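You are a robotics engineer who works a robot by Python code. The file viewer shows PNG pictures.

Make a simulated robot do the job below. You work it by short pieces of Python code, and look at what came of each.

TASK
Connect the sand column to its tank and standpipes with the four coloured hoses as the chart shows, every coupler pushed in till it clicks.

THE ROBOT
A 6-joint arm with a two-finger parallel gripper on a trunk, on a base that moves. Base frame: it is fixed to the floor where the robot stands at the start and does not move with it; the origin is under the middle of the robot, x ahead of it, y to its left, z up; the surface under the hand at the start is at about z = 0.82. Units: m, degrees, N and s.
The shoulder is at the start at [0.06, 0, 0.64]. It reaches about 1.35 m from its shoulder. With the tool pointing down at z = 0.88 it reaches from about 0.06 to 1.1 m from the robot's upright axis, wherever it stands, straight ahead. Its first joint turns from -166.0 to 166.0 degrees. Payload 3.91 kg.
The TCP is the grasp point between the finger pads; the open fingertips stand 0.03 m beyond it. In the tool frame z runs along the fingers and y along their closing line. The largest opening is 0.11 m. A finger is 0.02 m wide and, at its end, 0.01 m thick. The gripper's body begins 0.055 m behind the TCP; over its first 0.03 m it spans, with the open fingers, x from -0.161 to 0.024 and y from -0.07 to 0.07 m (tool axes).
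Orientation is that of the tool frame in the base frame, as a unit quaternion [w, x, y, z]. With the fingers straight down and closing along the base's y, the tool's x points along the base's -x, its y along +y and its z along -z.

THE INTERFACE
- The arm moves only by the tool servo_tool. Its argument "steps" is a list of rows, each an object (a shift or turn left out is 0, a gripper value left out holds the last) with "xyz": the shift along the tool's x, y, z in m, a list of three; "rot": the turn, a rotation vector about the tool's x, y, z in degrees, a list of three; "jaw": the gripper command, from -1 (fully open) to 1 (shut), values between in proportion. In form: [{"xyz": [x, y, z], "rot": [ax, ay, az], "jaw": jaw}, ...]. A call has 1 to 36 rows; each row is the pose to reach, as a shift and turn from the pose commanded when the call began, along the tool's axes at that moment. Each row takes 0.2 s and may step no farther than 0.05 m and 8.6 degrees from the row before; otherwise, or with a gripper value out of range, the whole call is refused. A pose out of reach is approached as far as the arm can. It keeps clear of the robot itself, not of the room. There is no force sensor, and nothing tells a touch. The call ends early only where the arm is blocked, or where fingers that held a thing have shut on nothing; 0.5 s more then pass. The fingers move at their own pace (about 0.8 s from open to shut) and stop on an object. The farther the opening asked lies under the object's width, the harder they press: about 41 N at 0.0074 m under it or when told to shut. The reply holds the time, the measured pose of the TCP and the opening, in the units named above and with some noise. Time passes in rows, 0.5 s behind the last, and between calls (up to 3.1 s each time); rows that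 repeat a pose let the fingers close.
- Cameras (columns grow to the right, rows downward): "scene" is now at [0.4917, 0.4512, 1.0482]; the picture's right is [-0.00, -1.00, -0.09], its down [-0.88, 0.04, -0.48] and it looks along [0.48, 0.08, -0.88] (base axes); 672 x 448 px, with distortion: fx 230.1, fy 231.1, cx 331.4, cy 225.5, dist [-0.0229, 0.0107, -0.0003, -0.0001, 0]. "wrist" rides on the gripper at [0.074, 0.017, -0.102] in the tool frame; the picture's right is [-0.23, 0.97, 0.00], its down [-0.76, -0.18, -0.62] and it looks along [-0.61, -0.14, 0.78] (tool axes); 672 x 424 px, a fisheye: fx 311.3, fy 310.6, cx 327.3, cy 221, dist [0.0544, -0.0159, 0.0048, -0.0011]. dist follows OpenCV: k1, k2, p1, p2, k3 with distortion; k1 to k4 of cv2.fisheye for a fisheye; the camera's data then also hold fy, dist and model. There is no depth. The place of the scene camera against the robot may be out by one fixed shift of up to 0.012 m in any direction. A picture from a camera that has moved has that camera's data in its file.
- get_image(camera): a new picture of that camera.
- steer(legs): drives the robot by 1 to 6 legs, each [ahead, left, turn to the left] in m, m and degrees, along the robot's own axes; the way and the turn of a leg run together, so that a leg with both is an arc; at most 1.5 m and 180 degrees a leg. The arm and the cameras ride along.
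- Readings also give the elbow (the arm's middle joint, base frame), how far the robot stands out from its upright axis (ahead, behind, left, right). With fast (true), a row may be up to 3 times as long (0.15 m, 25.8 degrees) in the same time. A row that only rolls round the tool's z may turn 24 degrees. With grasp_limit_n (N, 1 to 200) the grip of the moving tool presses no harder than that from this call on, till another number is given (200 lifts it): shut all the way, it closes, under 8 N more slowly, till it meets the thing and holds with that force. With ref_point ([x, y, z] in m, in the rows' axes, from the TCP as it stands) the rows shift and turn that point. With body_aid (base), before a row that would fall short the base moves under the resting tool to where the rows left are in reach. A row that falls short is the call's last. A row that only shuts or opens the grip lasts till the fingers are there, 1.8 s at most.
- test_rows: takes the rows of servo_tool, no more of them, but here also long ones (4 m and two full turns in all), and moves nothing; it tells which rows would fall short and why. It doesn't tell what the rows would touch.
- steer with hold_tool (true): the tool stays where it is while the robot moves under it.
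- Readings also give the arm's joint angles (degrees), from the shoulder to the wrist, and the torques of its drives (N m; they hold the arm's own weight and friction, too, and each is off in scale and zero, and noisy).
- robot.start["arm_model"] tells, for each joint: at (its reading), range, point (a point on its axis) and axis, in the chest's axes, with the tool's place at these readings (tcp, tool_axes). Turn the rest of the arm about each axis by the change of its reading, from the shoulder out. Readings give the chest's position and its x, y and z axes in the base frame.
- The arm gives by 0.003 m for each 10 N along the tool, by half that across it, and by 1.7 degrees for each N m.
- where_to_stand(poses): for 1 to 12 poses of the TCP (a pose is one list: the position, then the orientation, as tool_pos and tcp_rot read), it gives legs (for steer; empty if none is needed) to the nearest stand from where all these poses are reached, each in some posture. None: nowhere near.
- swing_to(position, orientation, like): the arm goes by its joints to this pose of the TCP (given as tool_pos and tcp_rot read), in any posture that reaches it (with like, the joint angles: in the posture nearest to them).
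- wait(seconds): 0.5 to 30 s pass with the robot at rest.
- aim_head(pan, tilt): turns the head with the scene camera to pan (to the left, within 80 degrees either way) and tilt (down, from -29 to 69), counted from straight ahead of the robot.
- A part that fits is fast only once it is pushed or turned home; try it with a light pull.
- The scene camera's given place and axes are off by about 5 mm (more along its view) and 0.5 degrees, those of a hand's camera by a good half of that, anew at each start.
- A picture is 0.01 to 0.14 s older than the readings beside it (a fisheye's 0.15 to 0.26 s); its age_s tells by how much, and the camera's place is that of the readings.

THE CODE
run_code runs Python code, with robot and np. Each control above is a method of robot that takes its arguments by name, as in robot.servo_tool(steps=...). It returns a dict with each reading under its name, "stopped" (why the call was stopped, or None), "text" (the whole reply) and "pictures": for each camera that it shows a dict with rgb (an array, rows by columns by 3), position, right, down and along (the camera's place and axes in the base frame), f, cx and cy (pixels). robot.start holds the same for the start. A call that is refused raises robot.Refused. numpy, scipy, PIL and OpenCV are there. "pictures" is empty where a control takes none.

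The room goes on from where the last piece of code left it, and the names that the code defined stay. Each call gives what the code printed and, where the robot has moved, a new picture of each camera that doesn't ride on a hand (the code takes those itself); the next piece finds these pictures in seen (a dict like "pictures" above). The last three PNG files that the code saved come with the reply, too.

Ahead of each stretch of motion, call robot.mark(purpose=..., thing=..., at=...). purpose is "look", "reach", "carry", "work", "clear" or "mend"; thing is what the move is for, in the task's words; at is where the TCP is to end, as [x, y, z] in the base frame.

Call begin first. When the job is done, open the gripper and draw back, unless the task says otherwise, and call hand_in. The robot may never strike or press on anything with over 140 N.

Request:
begin()

```text
The code runs in /workdir/runs/start0.
time: 0.0
tool_pos: [0.3346, 0.4444, 1.0002]
tcp_rot: [-0.001, 0.0, 1.0, 0.0]
opening: 0.11
joint angles: [-58.4, -7.2, 0.0, 105.0, 0.0, 82.1, 58.4]
joint torques: [-0.4, -18.05, -0.62, -21.91, -0.25, -0.37, 0.11]
elbow: [0.0451, -0.0261, 1.2356]
robot x, y, heading: [0.0031, 0.0023, -0.0]
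stands out: [0.497, 0.305, 0.514, 0.305]
chest position: [0.0611, 0.0012, 0.64]
chest axes: [[1.0, 0.0, -0.0017], [0.0, 1.0, -0.0013], [0.0017, 0.0013, 1.0]]
head pan, tilt: [5.0, -28.5]
at 0 s; pictures: scene
```

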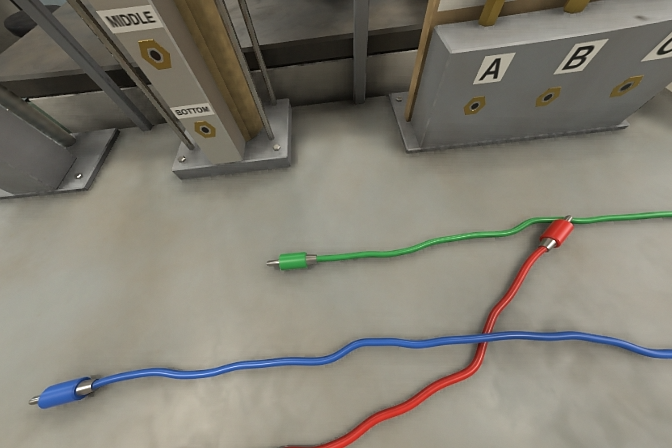

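```python
import json
from PIL import Image
def show(d,ind=0):
    for k,v in d.items():
        if k=='pictures':
            for c,p in v.items():
                print(c,{a:(b if a!='rgb' else b.shape) for a,b in p.items()})
        else: print(k,v)
show(robot.start)
print([m for m in dir(robot) if not m.startswith('_')])
r=robot.get_image(camera='wrist'); show(r)
Image.fromarray(r['pictures']['wrist']['rgb']).save('w.png')
```

```text
stopped None
text time: 0.0
tool_pos: [0.3346, 0.4444, 1.0002]
tcp_rot: [-0.001, 0.0, 1.0, 0.0]
opening: 0.11
joint angles: [-58.4, -7.2, 0.0, 105.0, 0.0, 82.1, 58.4]
joint torques: [-0.4, -18.05, -0.62, -21.91, -0.25, -0.37, 0.11]
elbow: [0.0451, -0.0261, 1.2356]
robot x, y, heading: [0.0031, 0.0023, -0.0]
stands out: [0.497, 0.305, 0.514, 0.305]
chest position: [0.0611, 0.0012, 0.64]
chest axes: [[1.0, 0.0, -0.0017], [0.0, 1.0, -0.0013], [0.0017, 0.0013, 1.0]]
head pan, tilt: [5.0, -28.5]
time 0.0
tool_pos [0.3346, 0.4444, 1.0002]
tcp_rot [-0.001, 0.0, 1.0, 0.0]
opening 0.11
joint angles [-58.4, -7.2, 0.0, 105.0, 0.0, 82.1, 58.4]
joint torques [-0.4, -18.05, -0.62, -21.91, -0.25, -0.37, 0.11]
elbow [0.0451, -0.0261, 1.2356]
robot x, y, heading [0.0031, 0.0023, -0.0]
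stands out [0.497, 0.305, 0.514, 0.305]
chest position [0.0611, 0.0012, 0.64]
chest axes [[1.0, 0.0, -0.0017], [0.0, 1.0, -0.0013], [0.0017, 0.0013, 1.0]]
head pan, tilt [5.0, -28.5]
scene {'position': array([0.4917, 0.4512, 1.0482]), 'right': array([-1.000e-04, -9.963e-01, -8.610e-02]), 'down': array([-0.8789,  0.0412, -0.4753]), 'along': array([ 0.4771,  0.0756, -0.8756]), 'f': 230.1, 'cx': 331.4, 'cy': 225.5, 'fy': 231.1, 'dist': array([-0.0229,  0.0107, -0.0003, -0.0001,  0.    ]), 'model': 'radial', 'age_s': 0.081, 'rgb': (448, 672, 3)}
wrist {'position': array([0.2615, 0.462 , 1.1005]), 'right': array([ 0.2261,  0.974 , -0.002 ]), 'down': array([ 0.7627, -0.1758,  0.6225]), 'along': array([ 0.606 , -0.1424, -0.7827]), 'f': 311.3, 'cx': 327.3, 'cy': 221.0, 'fy': 310.6, 'dist': array([ 0.0544, -0.0159,  0.0048, -0.0011]), 'model': 'fisheye', 'age_s': 0.234, 'rgb': (424, 672, 3)}
arm_model {'at': [-58.4, -7.21, 0.0, 105.02, -0.03, 82.15, 58.41], 'range': [[-164.0, 164.0], [-84.0, 118.0], [0.0, 0.0], [2.0, 147.0], [-164.0, 164.0], [-115.0, 115.0], [-172.0, 172.0]], 'point': [[-0.0008, -0.0006, -0.1494], [-0.0011, -0.0008, 0.0006], [-0.0131, -0.02, 0.177], [-0.0171, -0.0258, 0.5945], [0.0771, 0.1273, 0.6169], [0.2703, 0.4413, 0.567], [0.2705, 0.4414, 0.497]], 'axis': [[0.0017, 0.0013, -1.0], [-0.8518, 0.5239, -0.0008], [0.0, 0.0, 0.0], [-0.8518, 0.5239, -0.0008], [0.5193, 0.844, -0.1339], [-0.8518, 0.5239, -0.0013], [0.0026, 0.0017, -1.0]], 'slides': [False, False, False, False, False, False, False], 'tcp': [0.2708, 0.4417, 0.362], 'tool_axes': [[-1.0, 0.0, -0.0026], [0.0, 1.0, 0.0017], [0.0026, 0.0017, -1.0]]}
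['Refused', 'start']
stopped None
text taken
taken 
wrist {'position': array([0.2615, 0.462 , 1.1005]), 'right': array([ 0.2261,  0.974 , -0.002 ]), 'down': array([ 0.7627, -0.1758,  0.6225]), 'along': array([ 0.606 , -0.1424, -0.7827]), 'f': 311.3, 'cx': 327.3, 'cy': 221.0, 'fy': 310.6, 'dist': array([ 0.0544, -0.0159,  0.0048, -0.0011]), 'model': 'fisheye', 'age_s': 0.234, 'rgb': (424, 672, 3)}
at 0 s; pictures: w.png
```

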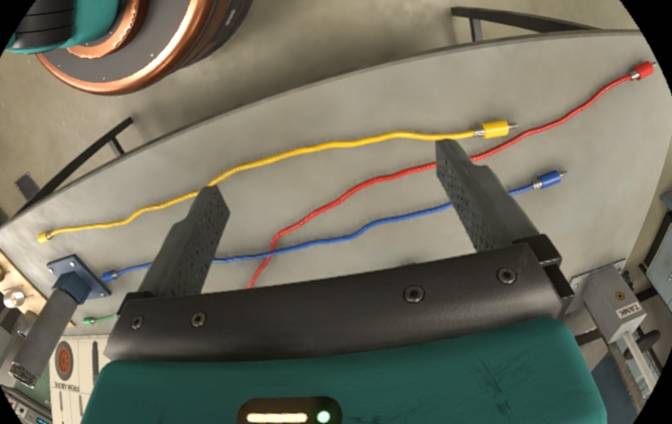

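```python
import cv2
from scipy.spatial.transform import Rotation as Rot
PICS={}
def save(p,name,scale=1):
    PICS[name]=p
    im=Image.fromarray(p['rgb'])
    if scale!=1: im=im.resize((int(im.width*scale),int(im.height*scale)),Image.LANCZOS)
    im.save(name+'.png')
PICS['s0']=robot.start['pictures']['scene']; PICS['w0']=robot.start['pictures']['wrist']
robot.mark(purpose='look',thing='chart and hoses',at=[0.3346,0.4444,1.0])
r=robot.aim_head(pan=-50,tilt=-28.5); show(r)
save(r['pictures']['scene'],'s1',2)
```

```text
stopped None
text time: 1.6
tool_pos: [0.3346, 0.4444, 0.9999]
tcp_rot: [-0.001, 0.0, 1.0, -0.001]
opening: 0.11
joint angles: [-58.4, -7.2, 0.0, 105.0, 0.0, 82.2, 58.4]
joint torques: [-0.16, -17.48, -0.75, -21.61, -0.15, -0.39, -0.01]
elbow: [0.0451, -0.0261, 1.2356]
robot x, y, heading: [0.0031, 0.0023, -0.0]
stands out: [0.497, 0.305, 0.514, 0.305]
chest position: [0.0611, 0.0012, 0.64]
chest axes: [[1.0, 0.0, -0.0017], [0.0, 1.0, -0.0013], [0.0017, 0.0013, 1.0]]
head pan, tilt: [-49.9, -28.5]
time 1.6
tool_pos [0.3346, 0.4444, 0.9999]
tcp_rot [-0.001, 0.0, 1.0, -0.001]
opening 0.11
joint angles [-58.4, -7.2, 0.0, 105.0, 0.0, 82.2, 58.4]
joint torques [-0.16, -17.48, -0.75, -21.61, -0.15, -0.39, -0.01]
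elbow [0.0451, -0.0261, 1.2356]
robot x, y, heading [0.0031, 0.0023, -0.0]
stands out [0.497, 0.305, 0.514, 0.305]
chest position [0.0611, 0.0012, 0.64]
chest axes [[1.0, 0.0, -0.0017], [0.0, 1.0, -0.0013], [0.0017, 0.0013, 1.0]]
head pan, tilt [-49.9, -28.5]
Traceback (most recent call last):
  File "code2", line 12, in <module>
    save(r['pictures']['scene'],'s1',2)
         ~~~~~~~~~~~~~^^^^^^^^^
KeyError: 'scene'
at 2 s; pictures: scene
```

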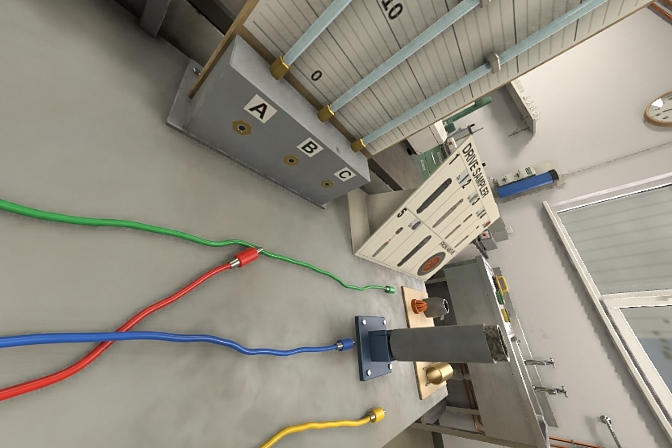

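```python
def pic(cam,name,scale=1):
    p=robot.get_image(camera=cam)['pictures'][cam]
    save(p,name,scale); return p
p=pic('scene','s1',1); print({k:v for k,v in p.items() if k!='rgb'})
r=robot.aim_head(pan=50,tilt=-28.5)
p=pic('scene','s2',2); print({k:v for k,v in p.items() if k!='rgb'})
```

```text
{'position': array([0.4918, 0.3826, 1.0762]), 'right': array([ 0.0014, -0.6432,  0.7657]), 'down': array([-0.879 , -0.3658, -0.3058]), 'along': array([ 0.4768, -0.6726, -0.5659]), 'f': 230.1, 'cx': 331.4, 'cy': 225.5, 'fy': 231.1, 'dist': array([-0.0229,  0.0107, -0.0003, -0.0001,  0.    ]), 'model': 'radial', 'age_s': 0.086}
{'position': array([0.4918, 0.5061, 1.0761]), 'right': array([-0.0014, -0.6452, -0.764 ]), 'down': array([-0.879 ,  0.3651, -0.3067]), 'along': array([ 0.4768,  0.6711, -0.5677]), 'f': 230.1, 'cx': 331.4, 'cy': 225.5, 'fy': 231.1, 'dist': array([-0.0229,  0.0107, -0.0003, -0.0001,  0.    ]), 'model': 'radial', 'age_s': 0.077}
at 4 s; pictures: scene, s1.png, s2.png
```

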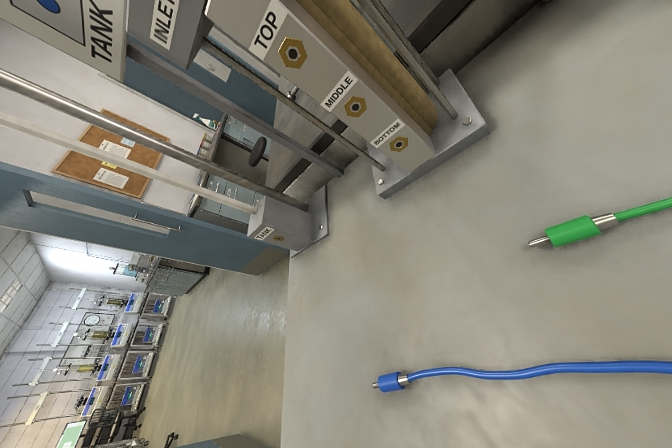

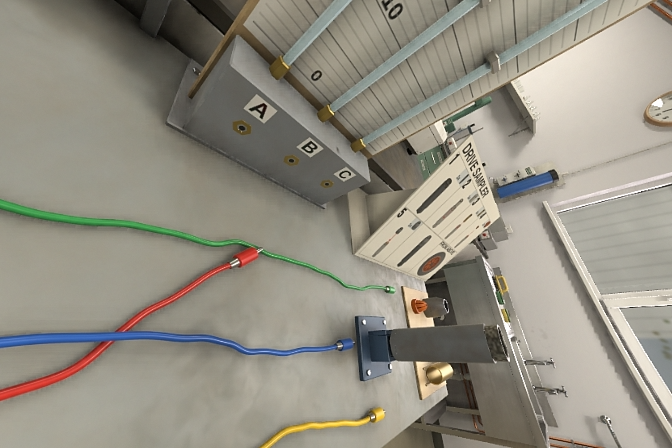

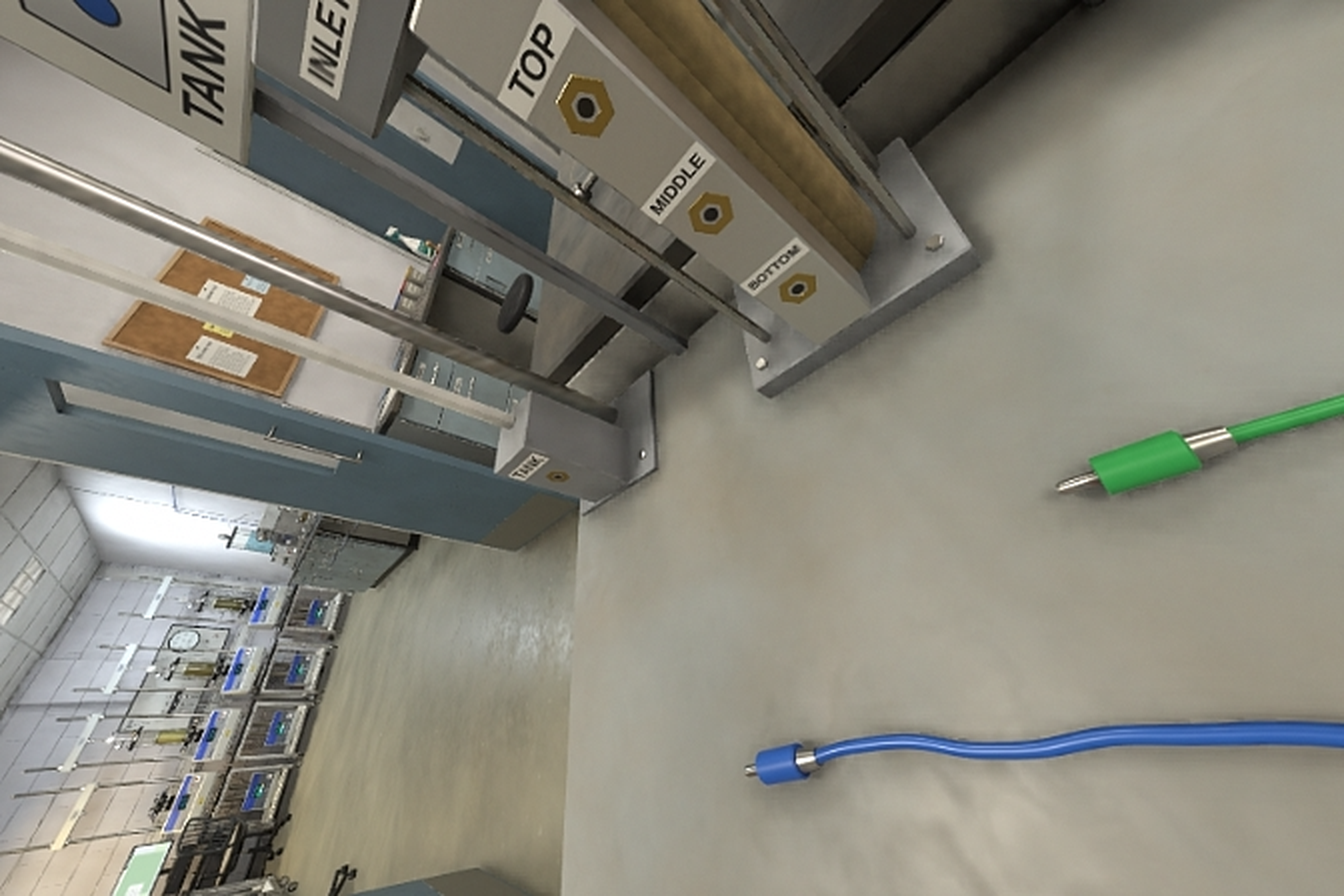

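```python
def camR(p): 
    M=np.array([p['right'],p['down'],p['along']],float).T
    U,_,Vt=np.linalg.svd(M); return U@Vt
def project(p,X):
    X=np.atleast_2d(np.asarray(X,float)); c=(X-p['position'])@camR(p); d=p['dist']
    if p['model']=='fisheye':
        r=np.hypot(c[:,0],c[:,1]); th=np.arctan2(r,c[:,2])
        td=th*(1+d[0]*th**2+d[1]*th**4+d[2]*th**6+d[3]*th**8); s=td/np.maximum(r,1e-12)
        uv=np.c_[p['f']*c[:,0]*s+p['cx'],p['fy']*c[:,1]*s+p['cy']]; uv[th>1.5]=-1e4; return uv
    z=np.maximum(c[:,2],1e-6); x=c[:,0]/z;y=c[:,1]/z;r2=x*x+y*y
    k=1+d[0]*r2+d[1]*r2**2+d[4]*r2**3
    xd=x*k+2*d[2]*x*y+d[3]*(r2+2*x*x); yd=y*k+d[2]*(r2+2*y*y)+2*d[3]*x*y
    uv=np.c_[p['f']*xd+p['cx'],p['fy']*yd+p['cy']]; uv[(c[:,2]<=0)|(r2>6)]=-1e4; return uv
def ray(p,uv):
    uv=np.asarray(uv,float).reshape(-1,1,2); K=np.array([[p['f'],0,p['cx']],[0,p['fy'],p['cy']],[0,0,1]])
    if p['model']=='fisheye':
        d=p['dist']; x=(uv[:,0,0]-p['cx'])/p['f']; y=(uv[:,0,1]-p['cy'])/p['fy']; td=np.hypot(x,y); th=td.copy()
        for _ in range(20): th=td/(1+d[0]*th**2+d[1]*th**4+d[2]*th**6+d[3]*th**8)
        s=np.sin(th)/np.maximum(td,1e-12); v=np.c_[x*s,y*s,np.cos(th)]
    else:
        n=cv2.undistortPointsIter(uv,K,np.asarray(p['dist'],float),None,None,(3,100,1e-10))[:,0]; v=np.c_[n,np.ones(len(n))]
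    v=v@camR(p).T; v/=np.linalg.norm(v,axis=1)[:,None]
    return v[0] if len(v)==1 else v
def onz(p,uv,z):
    v=ray(p,uv); return p['position']+v*(z-p['position'][2])/v[2]
def tri(obs):
    A=np.zeros((3,3));b=np.zeros(3)
    for p,uv in obs:
        if isinstance(p,str): p=PICS[p]
        v=ray(p,uv);M=np.eye(3)-np.outer(v,v);A+=M;b+=M@p['position']
    X=np.linalg.solve(A,b)
    return X,[np.round(project(PICS[p] if isinstance(p,str) else p,X)[0]-uv,1) for p,uv in obs]
def ortho(p,z=0.825,xr=(0.1,0.95),yr=(-0.5,1.2),res=0.0015,grid=0.1):
    xs=np.arange(xr[1],xr[0],-res); ys=np.arange(yr[1],yr[0],-res)
    Y,X=np.meshgrid(ys,xs); uv=project(p,np.c_[X.ravel(),Y.ravel(),np.full(X.size,z)]).astype(np.float32)
    im=cv2.remap(p['rgb'],uv[:,0].reshape(X.shape),uv[:,1].reshape(X.shape),cv2.INTER_CUBIC)
    if grid:
        for x in np.arange(np.ceil(xr[0]/grid)*grid,xr[1],grid):
            r=int(round((xr[1]-x)/res)); cv2.line(im,(0,r),(12,r),(255,255,255),1); cv2.putText(im,'%.2f'%x,(14,r+4),0,0.4,(255,255,0),1)
            for y in np.arange(np.ceil(yr[0]/grid)*grid,yr[1],grid):
                c=int(round((yr[1]-y)/res)); cv2.drawMarker(im,(c,r),(255,255,255),cv2.MARKER_CROSS,5)
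        for y in np.arange(np.ceil(yr[0]/grid)*grid,yr[1],grid):
            c=int(round((yr[1]-y)/res)); cv2.putText(im,'%.2f'%y,(c-14,12),0,0.4,(255,255,0),1)
    return im
np.set_printoptions(precision=4,suppress=True)
Image.fromarray(np.vstack([ortho(PICS['s0']),ortho(PICS['s1'])])).save('o1.png')
Image.fromarray(np.vstack([ortho(PICS['s2']),ortho(PICS['w0'])])).save('o2.png')
print('bottom',tri([('s0',(205,129)),('s2',(398.5,144))]))
print('middle',tri([('s0',(154.5,54)),('s2',(355.5,107))]))
print('A',tri([('s0',(475,104.5)),('s1',(241.5,128))]))
print('B',tri([('s0',(548,96.5)),('s1',(291.5,160.5))]))
print('C',tri([('s0',(627,87)),('s1',(327,184))]))
```

```text
bottom (array([0.6977, 0.5989, 0.8965]), [array([ 0.1, -0.9]), array([0.2, 0.8])])
middle (array([0.6954, 0.5974, 0.968 ]), [array([-0. , -1.2]), array([0.2, 0.9])])
A (array([0.7132, 0.3147, 0.8864]), [array([0.4, 1.9]), array([ 0.3, -1.7])])
B (array([0.72  , 0.2395, 0.8849]), [array([0.2, 1.4]), array([ 0.3, -1. ])])
C (array([0.7219, 0.1678, 0.8866]), [array([0.1, 0.8]), array([ 0.1, -0.5])])
at 4 s; pictures: o1.png, o2.png
```

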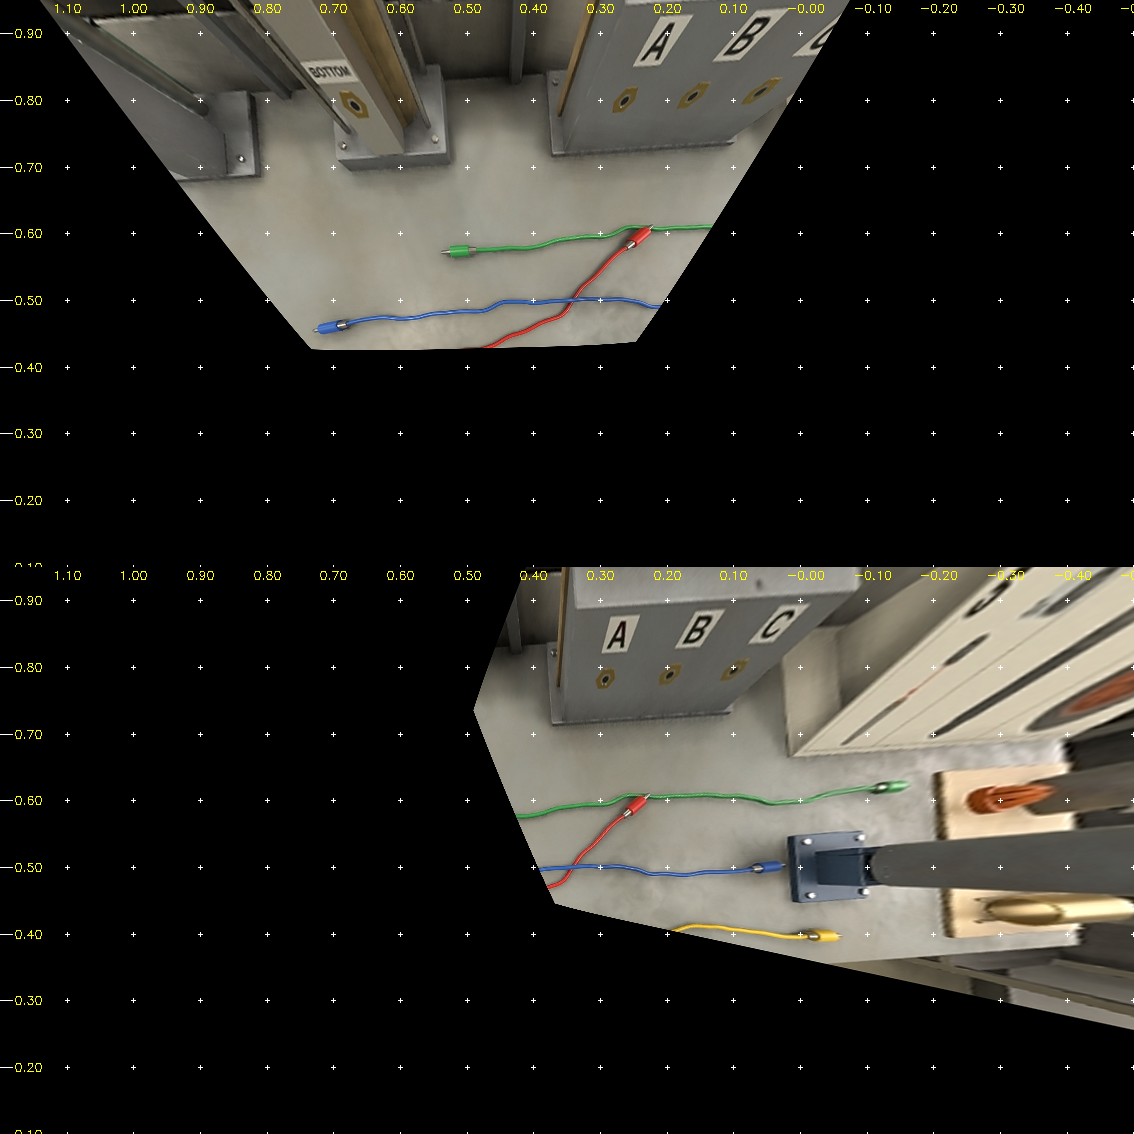

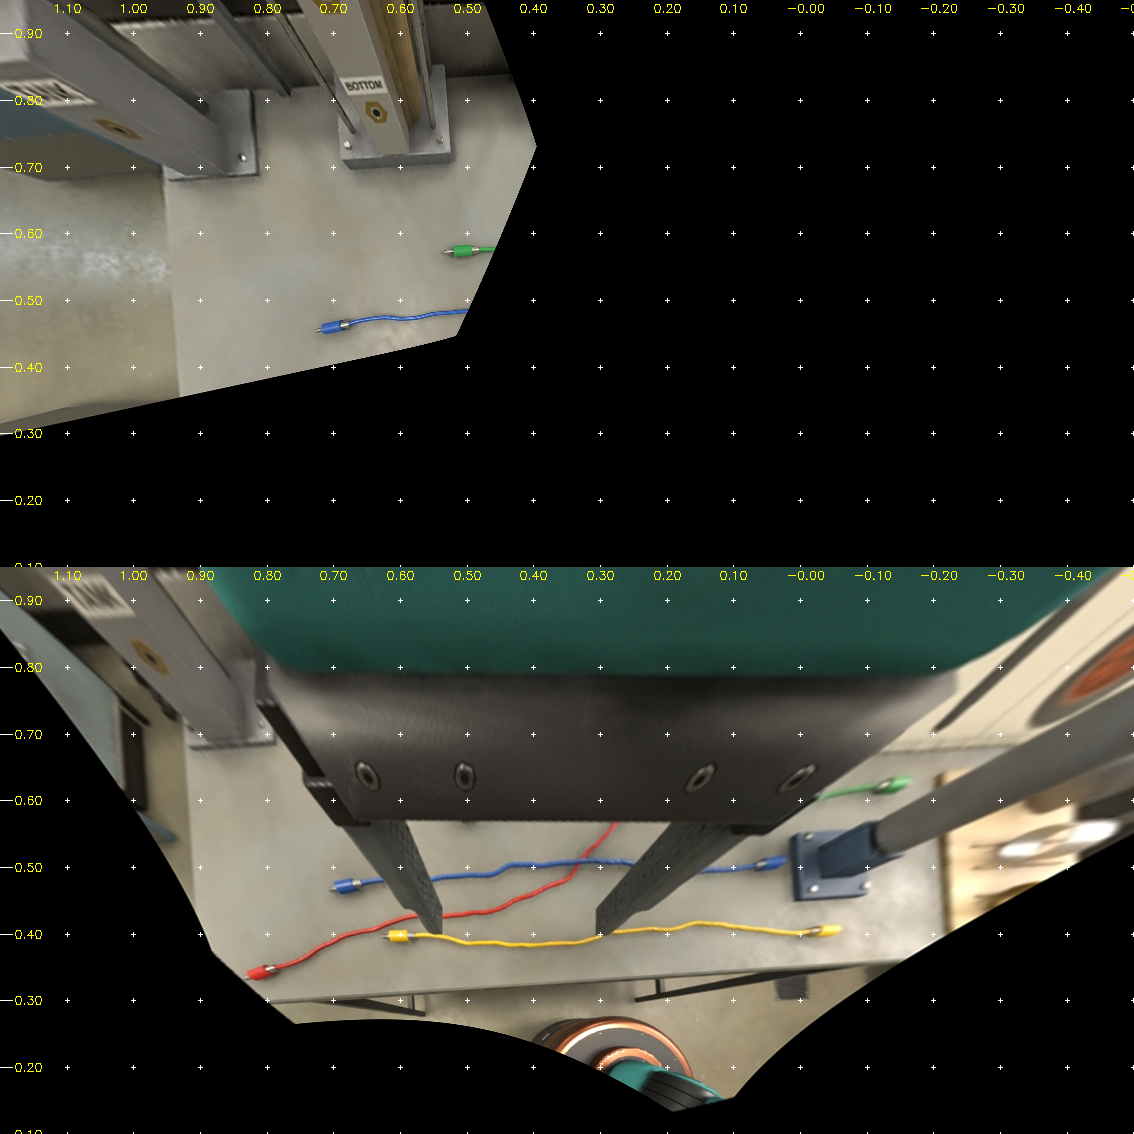

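```python
STATE={}
def upd(r):
    STATE['r']=r; return r
def pose_of(r):
    q=r['tcp_rot']; return np.array(r['tool_pos'],float),Rot.from_quat([q[1],q[2],q[3],q[0]]).as_matrix()
def pic(cam,name,scale=1):
    p=robot.get_image(camera=cam)['pictures'][cam]
    p['tool']=pose_of(STATE['r']); p['head']=STATE['r']['head pan, tilt']
    save(p,name,scale); return p
for n,h in (('s0',(5,-28.5)),('w0',(5,-28.5)),('s1',(-49.9,-28.5)),('s2',(49.9,-28.5))):
    PICS[n]['tool']=pose_of(robot.start); PICS[n]['head']=h
r=upd(robot.aim_head(pan=0,tilt=60))
print(r['text'])
p=pic('scene','s3',2); print({k:v for k,v in p.items() if k!='rgb'})
```

```text
time: 5.5
tool_pos: [0.3346, 0.4444, 0.9999]
tcp_rot: [-0.001, 0.0, 1.0, -0.001]
opening: 0.11
joint angles: [-58.4, -7.2, 0.0, 105.0, 0.0, 82.2, 58.4]
joint torques: [-0.3, -18.08, -0.66, -22.05, -0.08, -0.4, 0.1]
elbow: [0.0451, -0.0261, 1.2356]
robot x, y, heading: [0.0031, 0.0023, -0.0]
stands out: [0.444, 0.305, 0.514, 0.305]
chest position: [0.0611, 0.0012, 0.64]
chest axes: [[1.0, 0.0, -0.0017], [0.0, 1.0, -0.0013], [0.0017, 0.0013, 1.0]]
head pan, tilt: [16.4, 31.1]
cut short: leg 1
{'position': array([0.3862, 0.4734, 1.0293]), 'right': array([-0.0005, -0.9597, -0.281 ]), 'down': array([-0.8551, -0.1452,  0.4977]), 'along': array([-0.5184,  0.2406, -0.8206]), 'f': 230.1, 'cx': 331.4, 'cy': 225.5, 'fy': 231.1, 'dist': array([-0.0229,  0.0107, -0.0003, -0.0001,  0.    ]), 'model': 'radial', 'age_s': 0.098, 'tool': (array([0.3346, 0.4444, 0.9999]), array([[-1.   , -0.   , -0.002],
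       [ 0.   ,  1.   , -0.002],
       [ 0.002, -0.002, -1.   ]])), 'head': [16.4, 31.1]}
at 5 s; pictures: scene, s3.png
```

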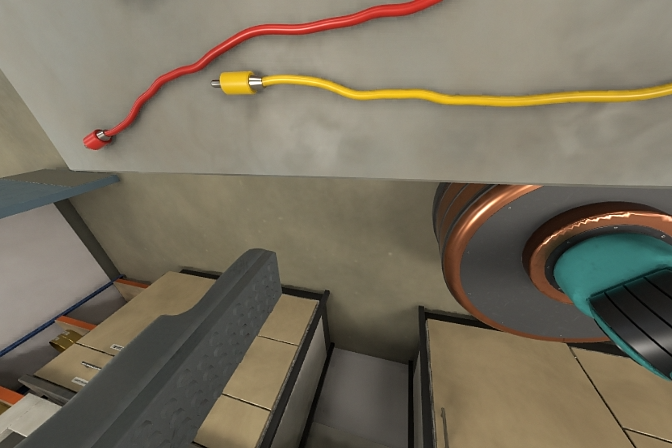

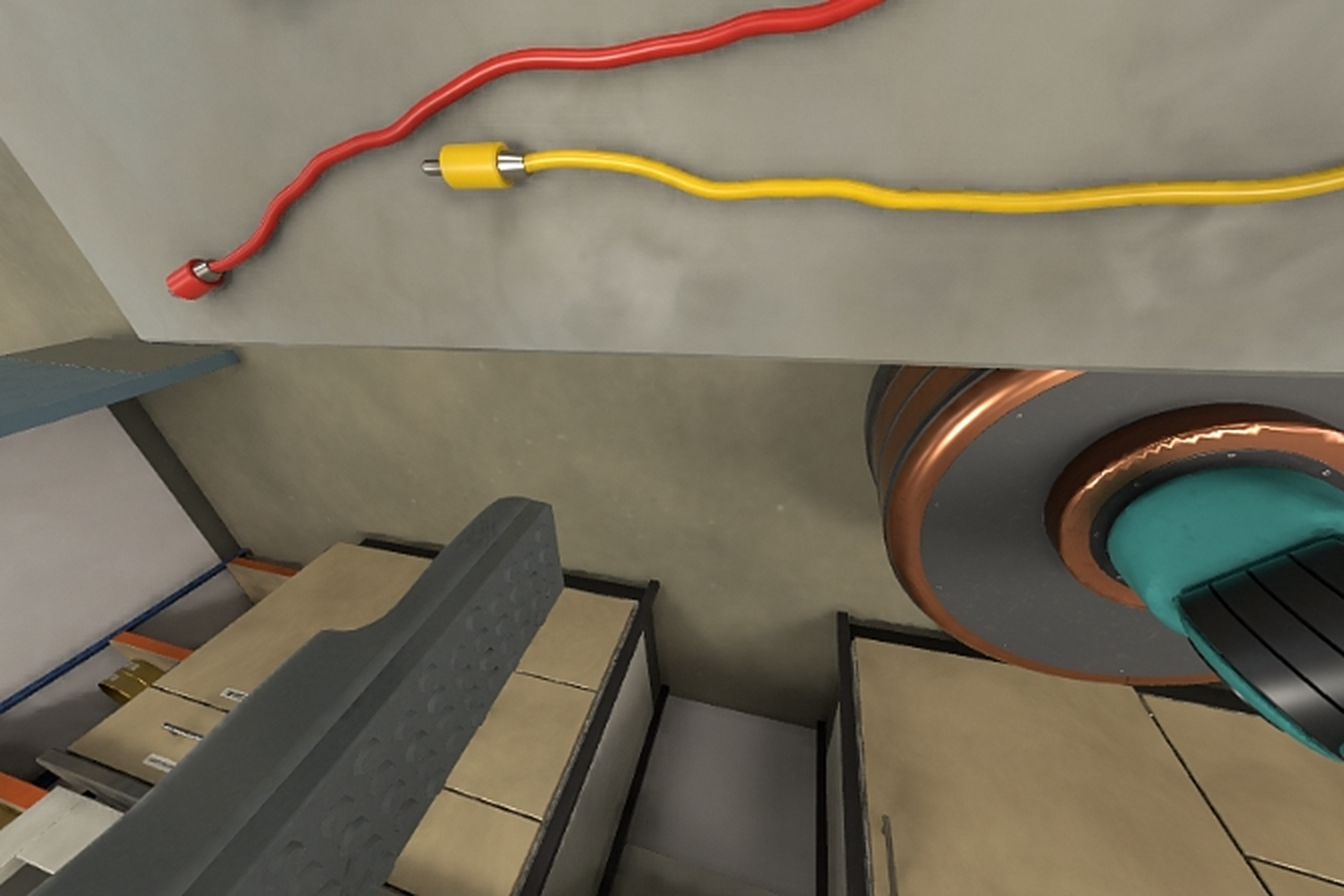

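```python
from scipy.spatial.transform import Slerp
from scipy.interpolate import PchipInterpolator
R0=np.array([[-1,0,0],[0,1,0],[0,0,-1.]])
def Rtool(yaw,pitch,roll=0):
    # yaw: heading of the coupler axis; pitch: slant of the fingers from straight down toward the heading; roll about heading
    return (Rot.from_euler('z',yaw,degrees=True)*Rot.from_euler('x',roll,degrees=True)*Rot.from_euler('y',-pitch,degrees=True)).as_matrix()@R0
def cur(): return pose_of(STATE['r'])
def jaw_of(w): return float(np.clip(1-2*w/0.11,-1,1))
def rows_from(poses,jaws=None,base=None):
    p0,Rc=base if base is not None else cur(); rows=[]
    for i,(p,R) in enumerate(poses):
        row={'xyz':[float(v) for v in Rc.T@(np.asarray(p)-p0)],'rot':[float(v) for v in Rot.from_matrix(Rc.T@R).as_rotvec(degrees=True)]}
        if jaws is not None and jaws[i] is not None: row['jaw']=float(jaws[i])
        rows.append(row)
    return rows
def plan(way,vmax=0.04,wmax=7.5,blend=0.25,start=None,ramp=2.0):
    # way: list of (pos,R); corner-rounded path with eased start and end
    pts=[start if start is not None else cur()]+[(np.asarray(p,float),R) for p,R in way]
    d=[max(np.linalg.norm(b[0]-a[0])/vmax,np.degrees(Rot.from_matrix(a[1].T@b[1]).magnitude())/wmax,1e-3) for a,b in zip(pts,pts[1:])]
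    s=np.r_[0,np.cumsum(d)]; L=s[-1]
    P=np.array([p for p,_ in pts]); Q=Rot.from_matrix([R for _,R in pts]); sl=Slerp(s,Q)
    def lin(u): return np.array([np.interp(u,s,P[:,k]) for k in range(3)]),sl(np.clip(u,0,L))
    def at(u):
        for i in range(1,len(s)-1):
            b=min(d[i-1],d[i])*min(blend*2,0.5)
            if abs(u-s[i])<b:
                t=(u-s[i]+b)/(2*b); A,B,C=lin(s[i]-b),lin(s[i]),lin(s[i]+b); w=[(1-t)**2,2*t*(1-t),t*t]
                return w[0]*A[0]+w[1]*B[0]+w[2]*C[0],Rot.concatenate([A[1],B[1],C[1]]).mean(w).as_matrix()
        p,q=lin(u); return p,q.as_matrix()
    n=max(2,int(np.ceil(L+ramp)))
    while True:
        t=np.arange(n)+0.5; v=np.minimum(1,np.minimum(t,n-t)/ramp)
        if v.sum()>=L*v.max(): break
        n+=1
    u=np.cumsum(v)/v.sum()*L
    return [at(x) for x in u]
def brief(r):
    print('t',r['time'],'pos',r['tool_pos'],'rot',r['tcp_rot'],'open',r['opening'],'stopped',r['stopped'])
    print('  q',r['joint angles'],'tau',r['joint torques'],'out',r['stands out'],'head',r['head pan, tilt'])
    ex=r['text'].split('head pan, tilt')[1].split('\n')[1:]
    if ex: print('  ',ex)
def run(poses,jaws=None,**kw):
    assert len(poses)<=36,len(poses)
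    r=upd(robot.servo_tool(steps=rows_from(poses,jaws),**kw)); brief(r); return r
def head(pan,tilt):
    r=upd(robot.aim_head(pan=pan,tilt=tilt)); brief(r); return r
p=PICS['s2']; v=ray(p,(123,82)); print('chart corner',p['position']+v*(0.80-p['position'][0])/v[0])
tgt=(np.array([0.33,0.50,1.10]),Rtool(4,50))
ps=plan([tgt]); print(len(ps)); print(robot.test_rows(steps=rows_from(ps))['text'])
```

```text
chart corner [0.8    0.8152 1.1733]
9
every row is in reach
at 5 s; pictures: scene
```

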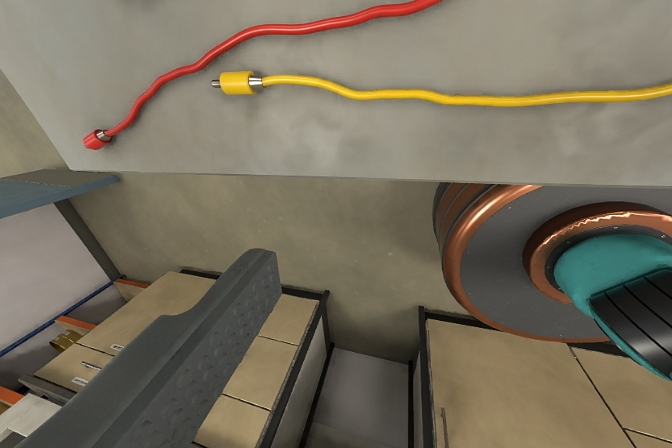

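```python
robot.mark(purpose='look',thing='chart',at=[0.33,0.54,1.12])
head(0,-28.5)
pic('scene','s4')
tgt=(np.array([0.33,0.54,1.12]),Rtool(4,55))
ps=plan([tgt]); run(ps,[jaw_of(0.05)]*len(ps))
pic('scene','s5',2); pic('wrist','w5',2)
```

```text
t 7.2 pos [0.3346, 0.4444, 0.9999] rot [-0.001, 0.0, 1.0, -0.001] open 0.11 stopped None
  q [-58.4, -7.2, 0.0, 105.0, 0.0, 82.2, 58.4] tau [-0.56, -17.53, -0.46, -21.29, -0.21, -0.24, 0.09] out [0.497, 0.305, 0.514, 0.305] head [0.1, -28.5]
t 10.3 pos [0.3291, 0.5385, 1.1197] rot [0.461, -0.03, 0.887, 0.017] open 0.0497 stopped None
  q [-79.2, -5.9, 0.0, 100.2, -55.0, 75.4, 85.3] tau [-0.68, -18.81, -1.0, -22.2, -1.12, -0.31, 0.08] out [0.362, 0.305, 0.592, 0.305] head [0.1, -28.5]
at 10 s; pictures: scene, s4.png, s5.png, w5.png
```

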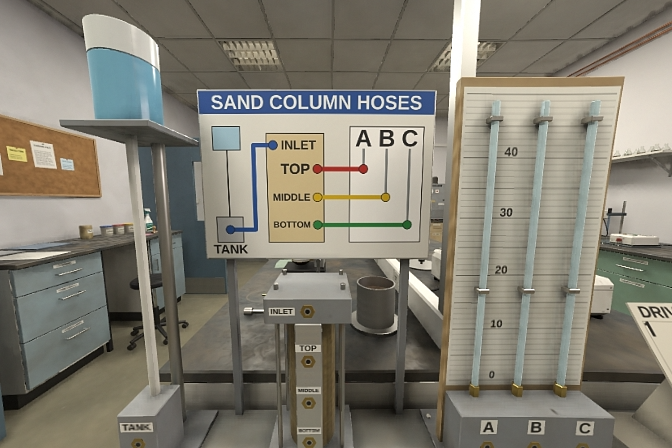

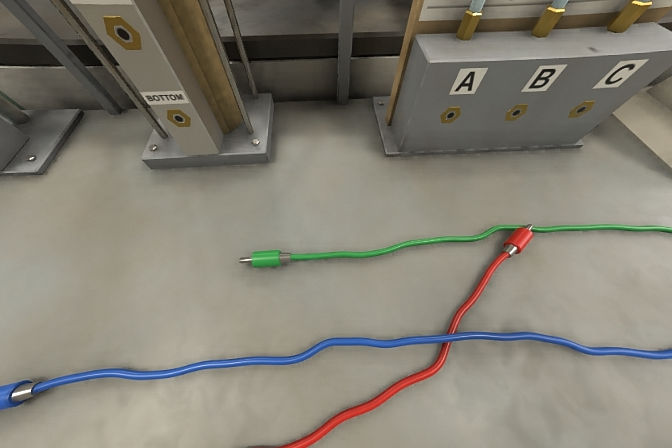

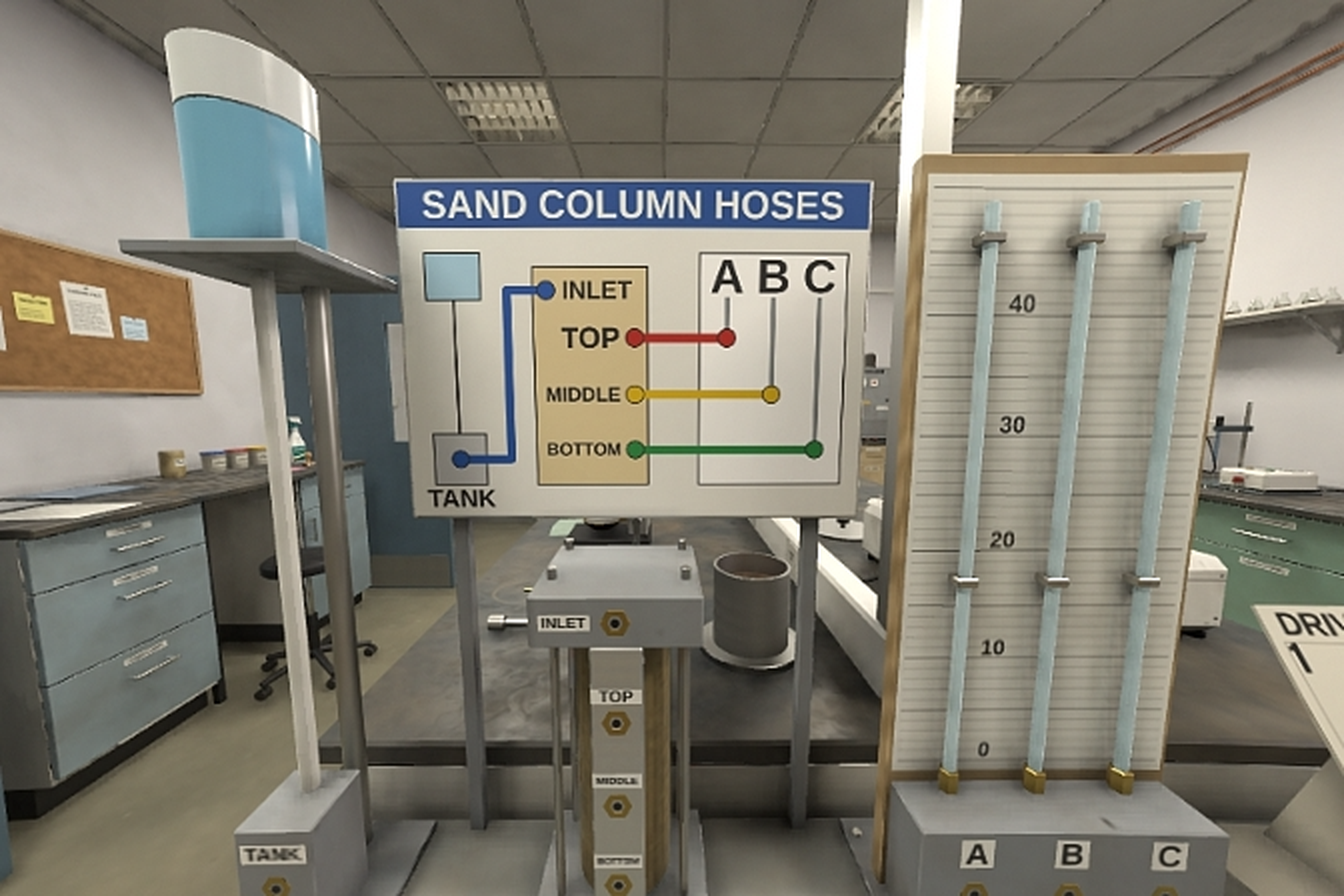

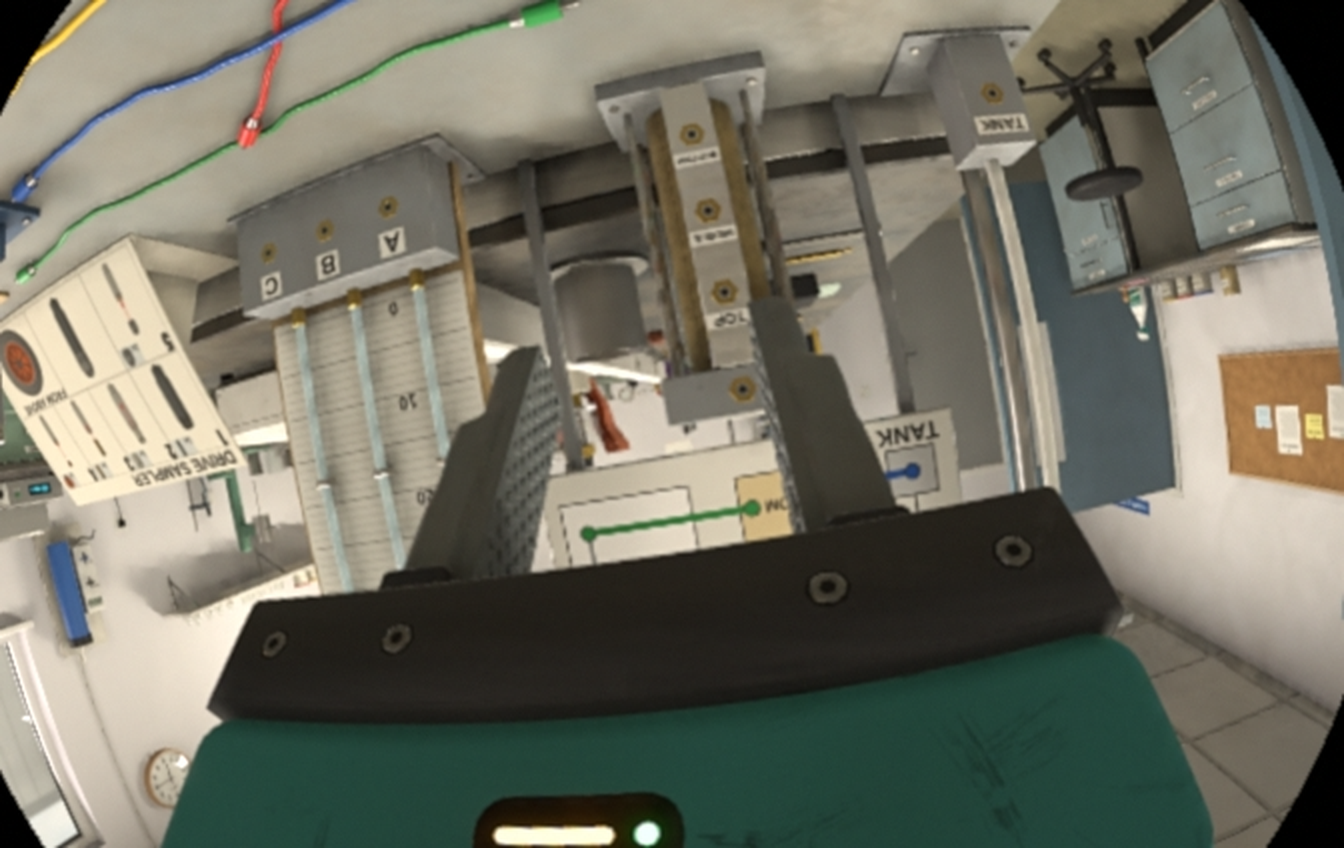

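```python
def intool(p):
    t,R=p['tool']; return R.T@(p['position']-t), R.T@camR(p)
for n in ['s0','s4','s5','s3','w0','w5']:
    print(n,PICS[n]['position'],intool(PICS[n])[0],intool(PICS[n])[1].T.ravel())
robot.mark(purpose='look',thing='hoses and ports',at=[0.33,0.54,1.12])
head(0,12)
p=pic('scene','s6',2); print(p['position'],intool(p))
```

```text
s0 [0.4917 0.4512 1.0482] [-0.157   0.0068 -0.0483] [-0.0001 -0.9963  0.0861  0.8779  0.0412  0.4771 -0.4788  0.0756  0.8746]
s4 [0.4917 0.4444 1.0473] [-0.157  -0.0001 -0.0477] [ 0.     -1.      0.0018  0.879   0.0009  0.4769 -0.4769  0.0016  0.879 ]
s5 [0.3791 0.5416 1.2767] [-0.1573  0.     -0.0492] [-0.0003 -1.     -0.0007  0.8786 -0.0006  0.4776 -0.4776 -0.0005  0.8786]
s3 [0.3862 0.4734 1.0293] [-0.0515  0.0289 -0.0296] [-0.     -0.9591  0.2829  0.8561 -0.1462 -0.4957  0.5168  0.2422  0.8211]
w0 [0.2615 0.462  1.1005] [ 0.0733  0.0176 -0.1002] [-0.2262  0.9741  0.0016 -0.7614 -0.1758 -0.624  -0.6075 -0.1423  0.7814]
w5 [0.2018 0.5475 1.117 ] [ 0.0749  0.0177 -0.1019] [-0.2274  0.9738  0.0017 -0.7614 -0.1767 -0.6238 -0.6071 -0.1431  0.7816]
t 11.7 pos [0.3292, 0.5385, 1.1197] rot [0.461, -0.03, 0.887, 0.017] open 0.0497 stopped None
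  q [-79.2, -5.9, 0.0, 100.2, -55.0, 75.4, 85.2] tau [-0.28, -19.13, -0.28, -21.66, -1.22, -0.35, 0.07] out [0.362, 0.305, 0.592, 0.305] head [0.1, 12.0]
[0.3618 0.5406 1.2038] (array([-0.0876,  0.0001, -0.0216]), array([[-0.0005,  0.9784,  0.2068],
       [-1.    , -0.0003, -0.001 ],
       [-0.0009, -0.2068,  0.9784]]))
at 12 s; pictures: scene, s6.png
```

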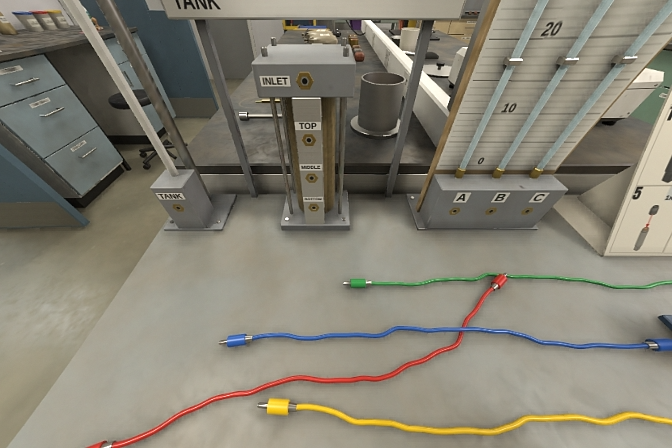

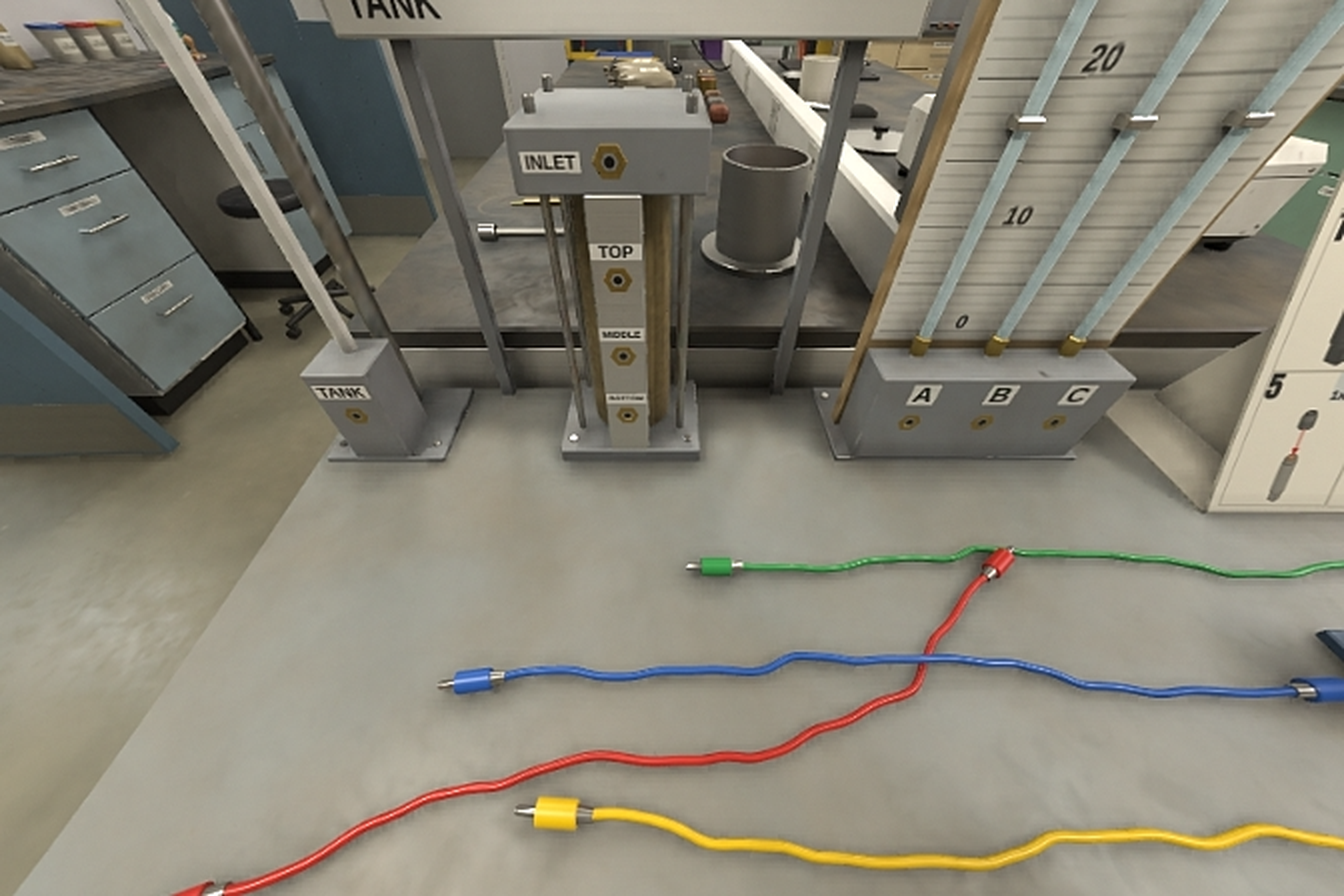

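```python
YAW=4.0
def dirs(yaw):
    a=np.radians(yaw); return np.array([np.cos(a),np.sin(a),0]),np.array([-np.sin(a),np.cos(a),0]),np.array([0,0,1.])
F,Lf,U=dirs(YAW)
man={'INLET':[('s5',(307.5,311.5)),('s6',(304.5,80.7)),('w5',(371,194))],
'TOP':[('s5',(308.5,361.5)),('s6',(308.7,140)),('w5',(362,145.7)),('s2',(292.5,53))],
'MIDDLE':[('s5',(309,403)),('s6',(311.5,178)),('w5',(354,105)),('s2',(355.5,107)),('s0',(154.5,54)),('s4',(122.5,33))],
'BOTTOM':[('s6',(313.5,207.5)),('w5',(345.7,66.5)),('s2',(398.5,144)),('s0',(205,129)),('s4',(179,118))],
'TANK':[('s6',(178,207.5)),('w5',(495.7,46.5)),('s2',(279,238)),('w0',(620,295.5))],
'A':[('s0',(475,104.5)),('s1',(241.5,128)),('s6',(454.5,211)),('w5',(194,103.5)),('s4',(450.5,115))],
'B':[('s0',(548,96.5)),('s1',(291.5,160.5)),('s6',(491,211)),('w5',(162,115.5)),('s4',(516,112))],
'C':[('s0',(627,87)),('s1',(327,184)),('s6',(527.5,211)),('w5',(134,126)),('s4',(582,109))]}
def patch(p,C,ax,ay,half=0.025,res=0.00025):
    g=np.arange(-half,half+res/2,res); A,B=np.meshgrid(g,g)
    X=C+A.ravel()[:,None]*ax+B.ravel()[:,None]*ay
    uv=project(p,X).astype(np.float32)
    return cv2.remap(p['rgb'],uv[:,0].reshape(A.shape),uv[:,1].reshape(A.shape),cv2.INTER_CUBIC),g
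def onplane(p,uv,C,n):
    v=ray(p,uv); return p['position']+v*((C-p['position'])@n)/(v@n)
rowsim=[]
PORT={}
for k,o in man.items():
    X,e=tri(o); PORT[k]=X; print(k,X,np.array(e).ravel())
    ims=[patch(PICS[n],onplane(PICS[n],uv,X,F),-Lf,-U,0.025,0.0003125)[0] for n,uv in o]
    while len(ims)<6: ims.append(ims[0]*0)
    rowsim.append(np.vstack(ims))
Image.fromarray(np.hstack(rowsim)).save('pp.png')
```

```text
INLET [0.695  0.5945 1.1136] [2.8 0.4 3.1 1.5 5.2 0.6]
TOP [0.6895 0.594  1.0376] [2.2 0.8 2.5 0.2 5.  1.6 2.9 2.6]
MIDDLE [0.6908 0.5947 0.9685] [ 2.   0.3  1.9 -0.2  4.6  1.1  2.2  1.6  0.5  0.8 -0.3 -0.1]
BOTTOM [0.6907 0.5943 0.8999] [ 2.2 -0.3  4.1  1.3  2.7  1.2  0.6  0.6  0.1  0.2]
TANK [0.6709 0.8527 0.9011] [5.2 0.3 1.6 0.6 2.7 0.1 5.6 0.6]
A [0.717  0.3122 0.8832] [ 0.3  2.2  1.3 -1.1  1.1 -0.1  2.2 -0.4  0.7  0.9]
B [0.7247 0.2354 0.8814] [-0.2  1.5  1.1 -0.8  1.1 -0.2  1.6 -0.6  0.5  1.2]
C [0.7296 0.1598 0.8809] [-1.9  1.3  0.8 -0.4  1.   0.   0.7  0.3 -1.   1.6]
at 12 s; pictures: pp.png
```

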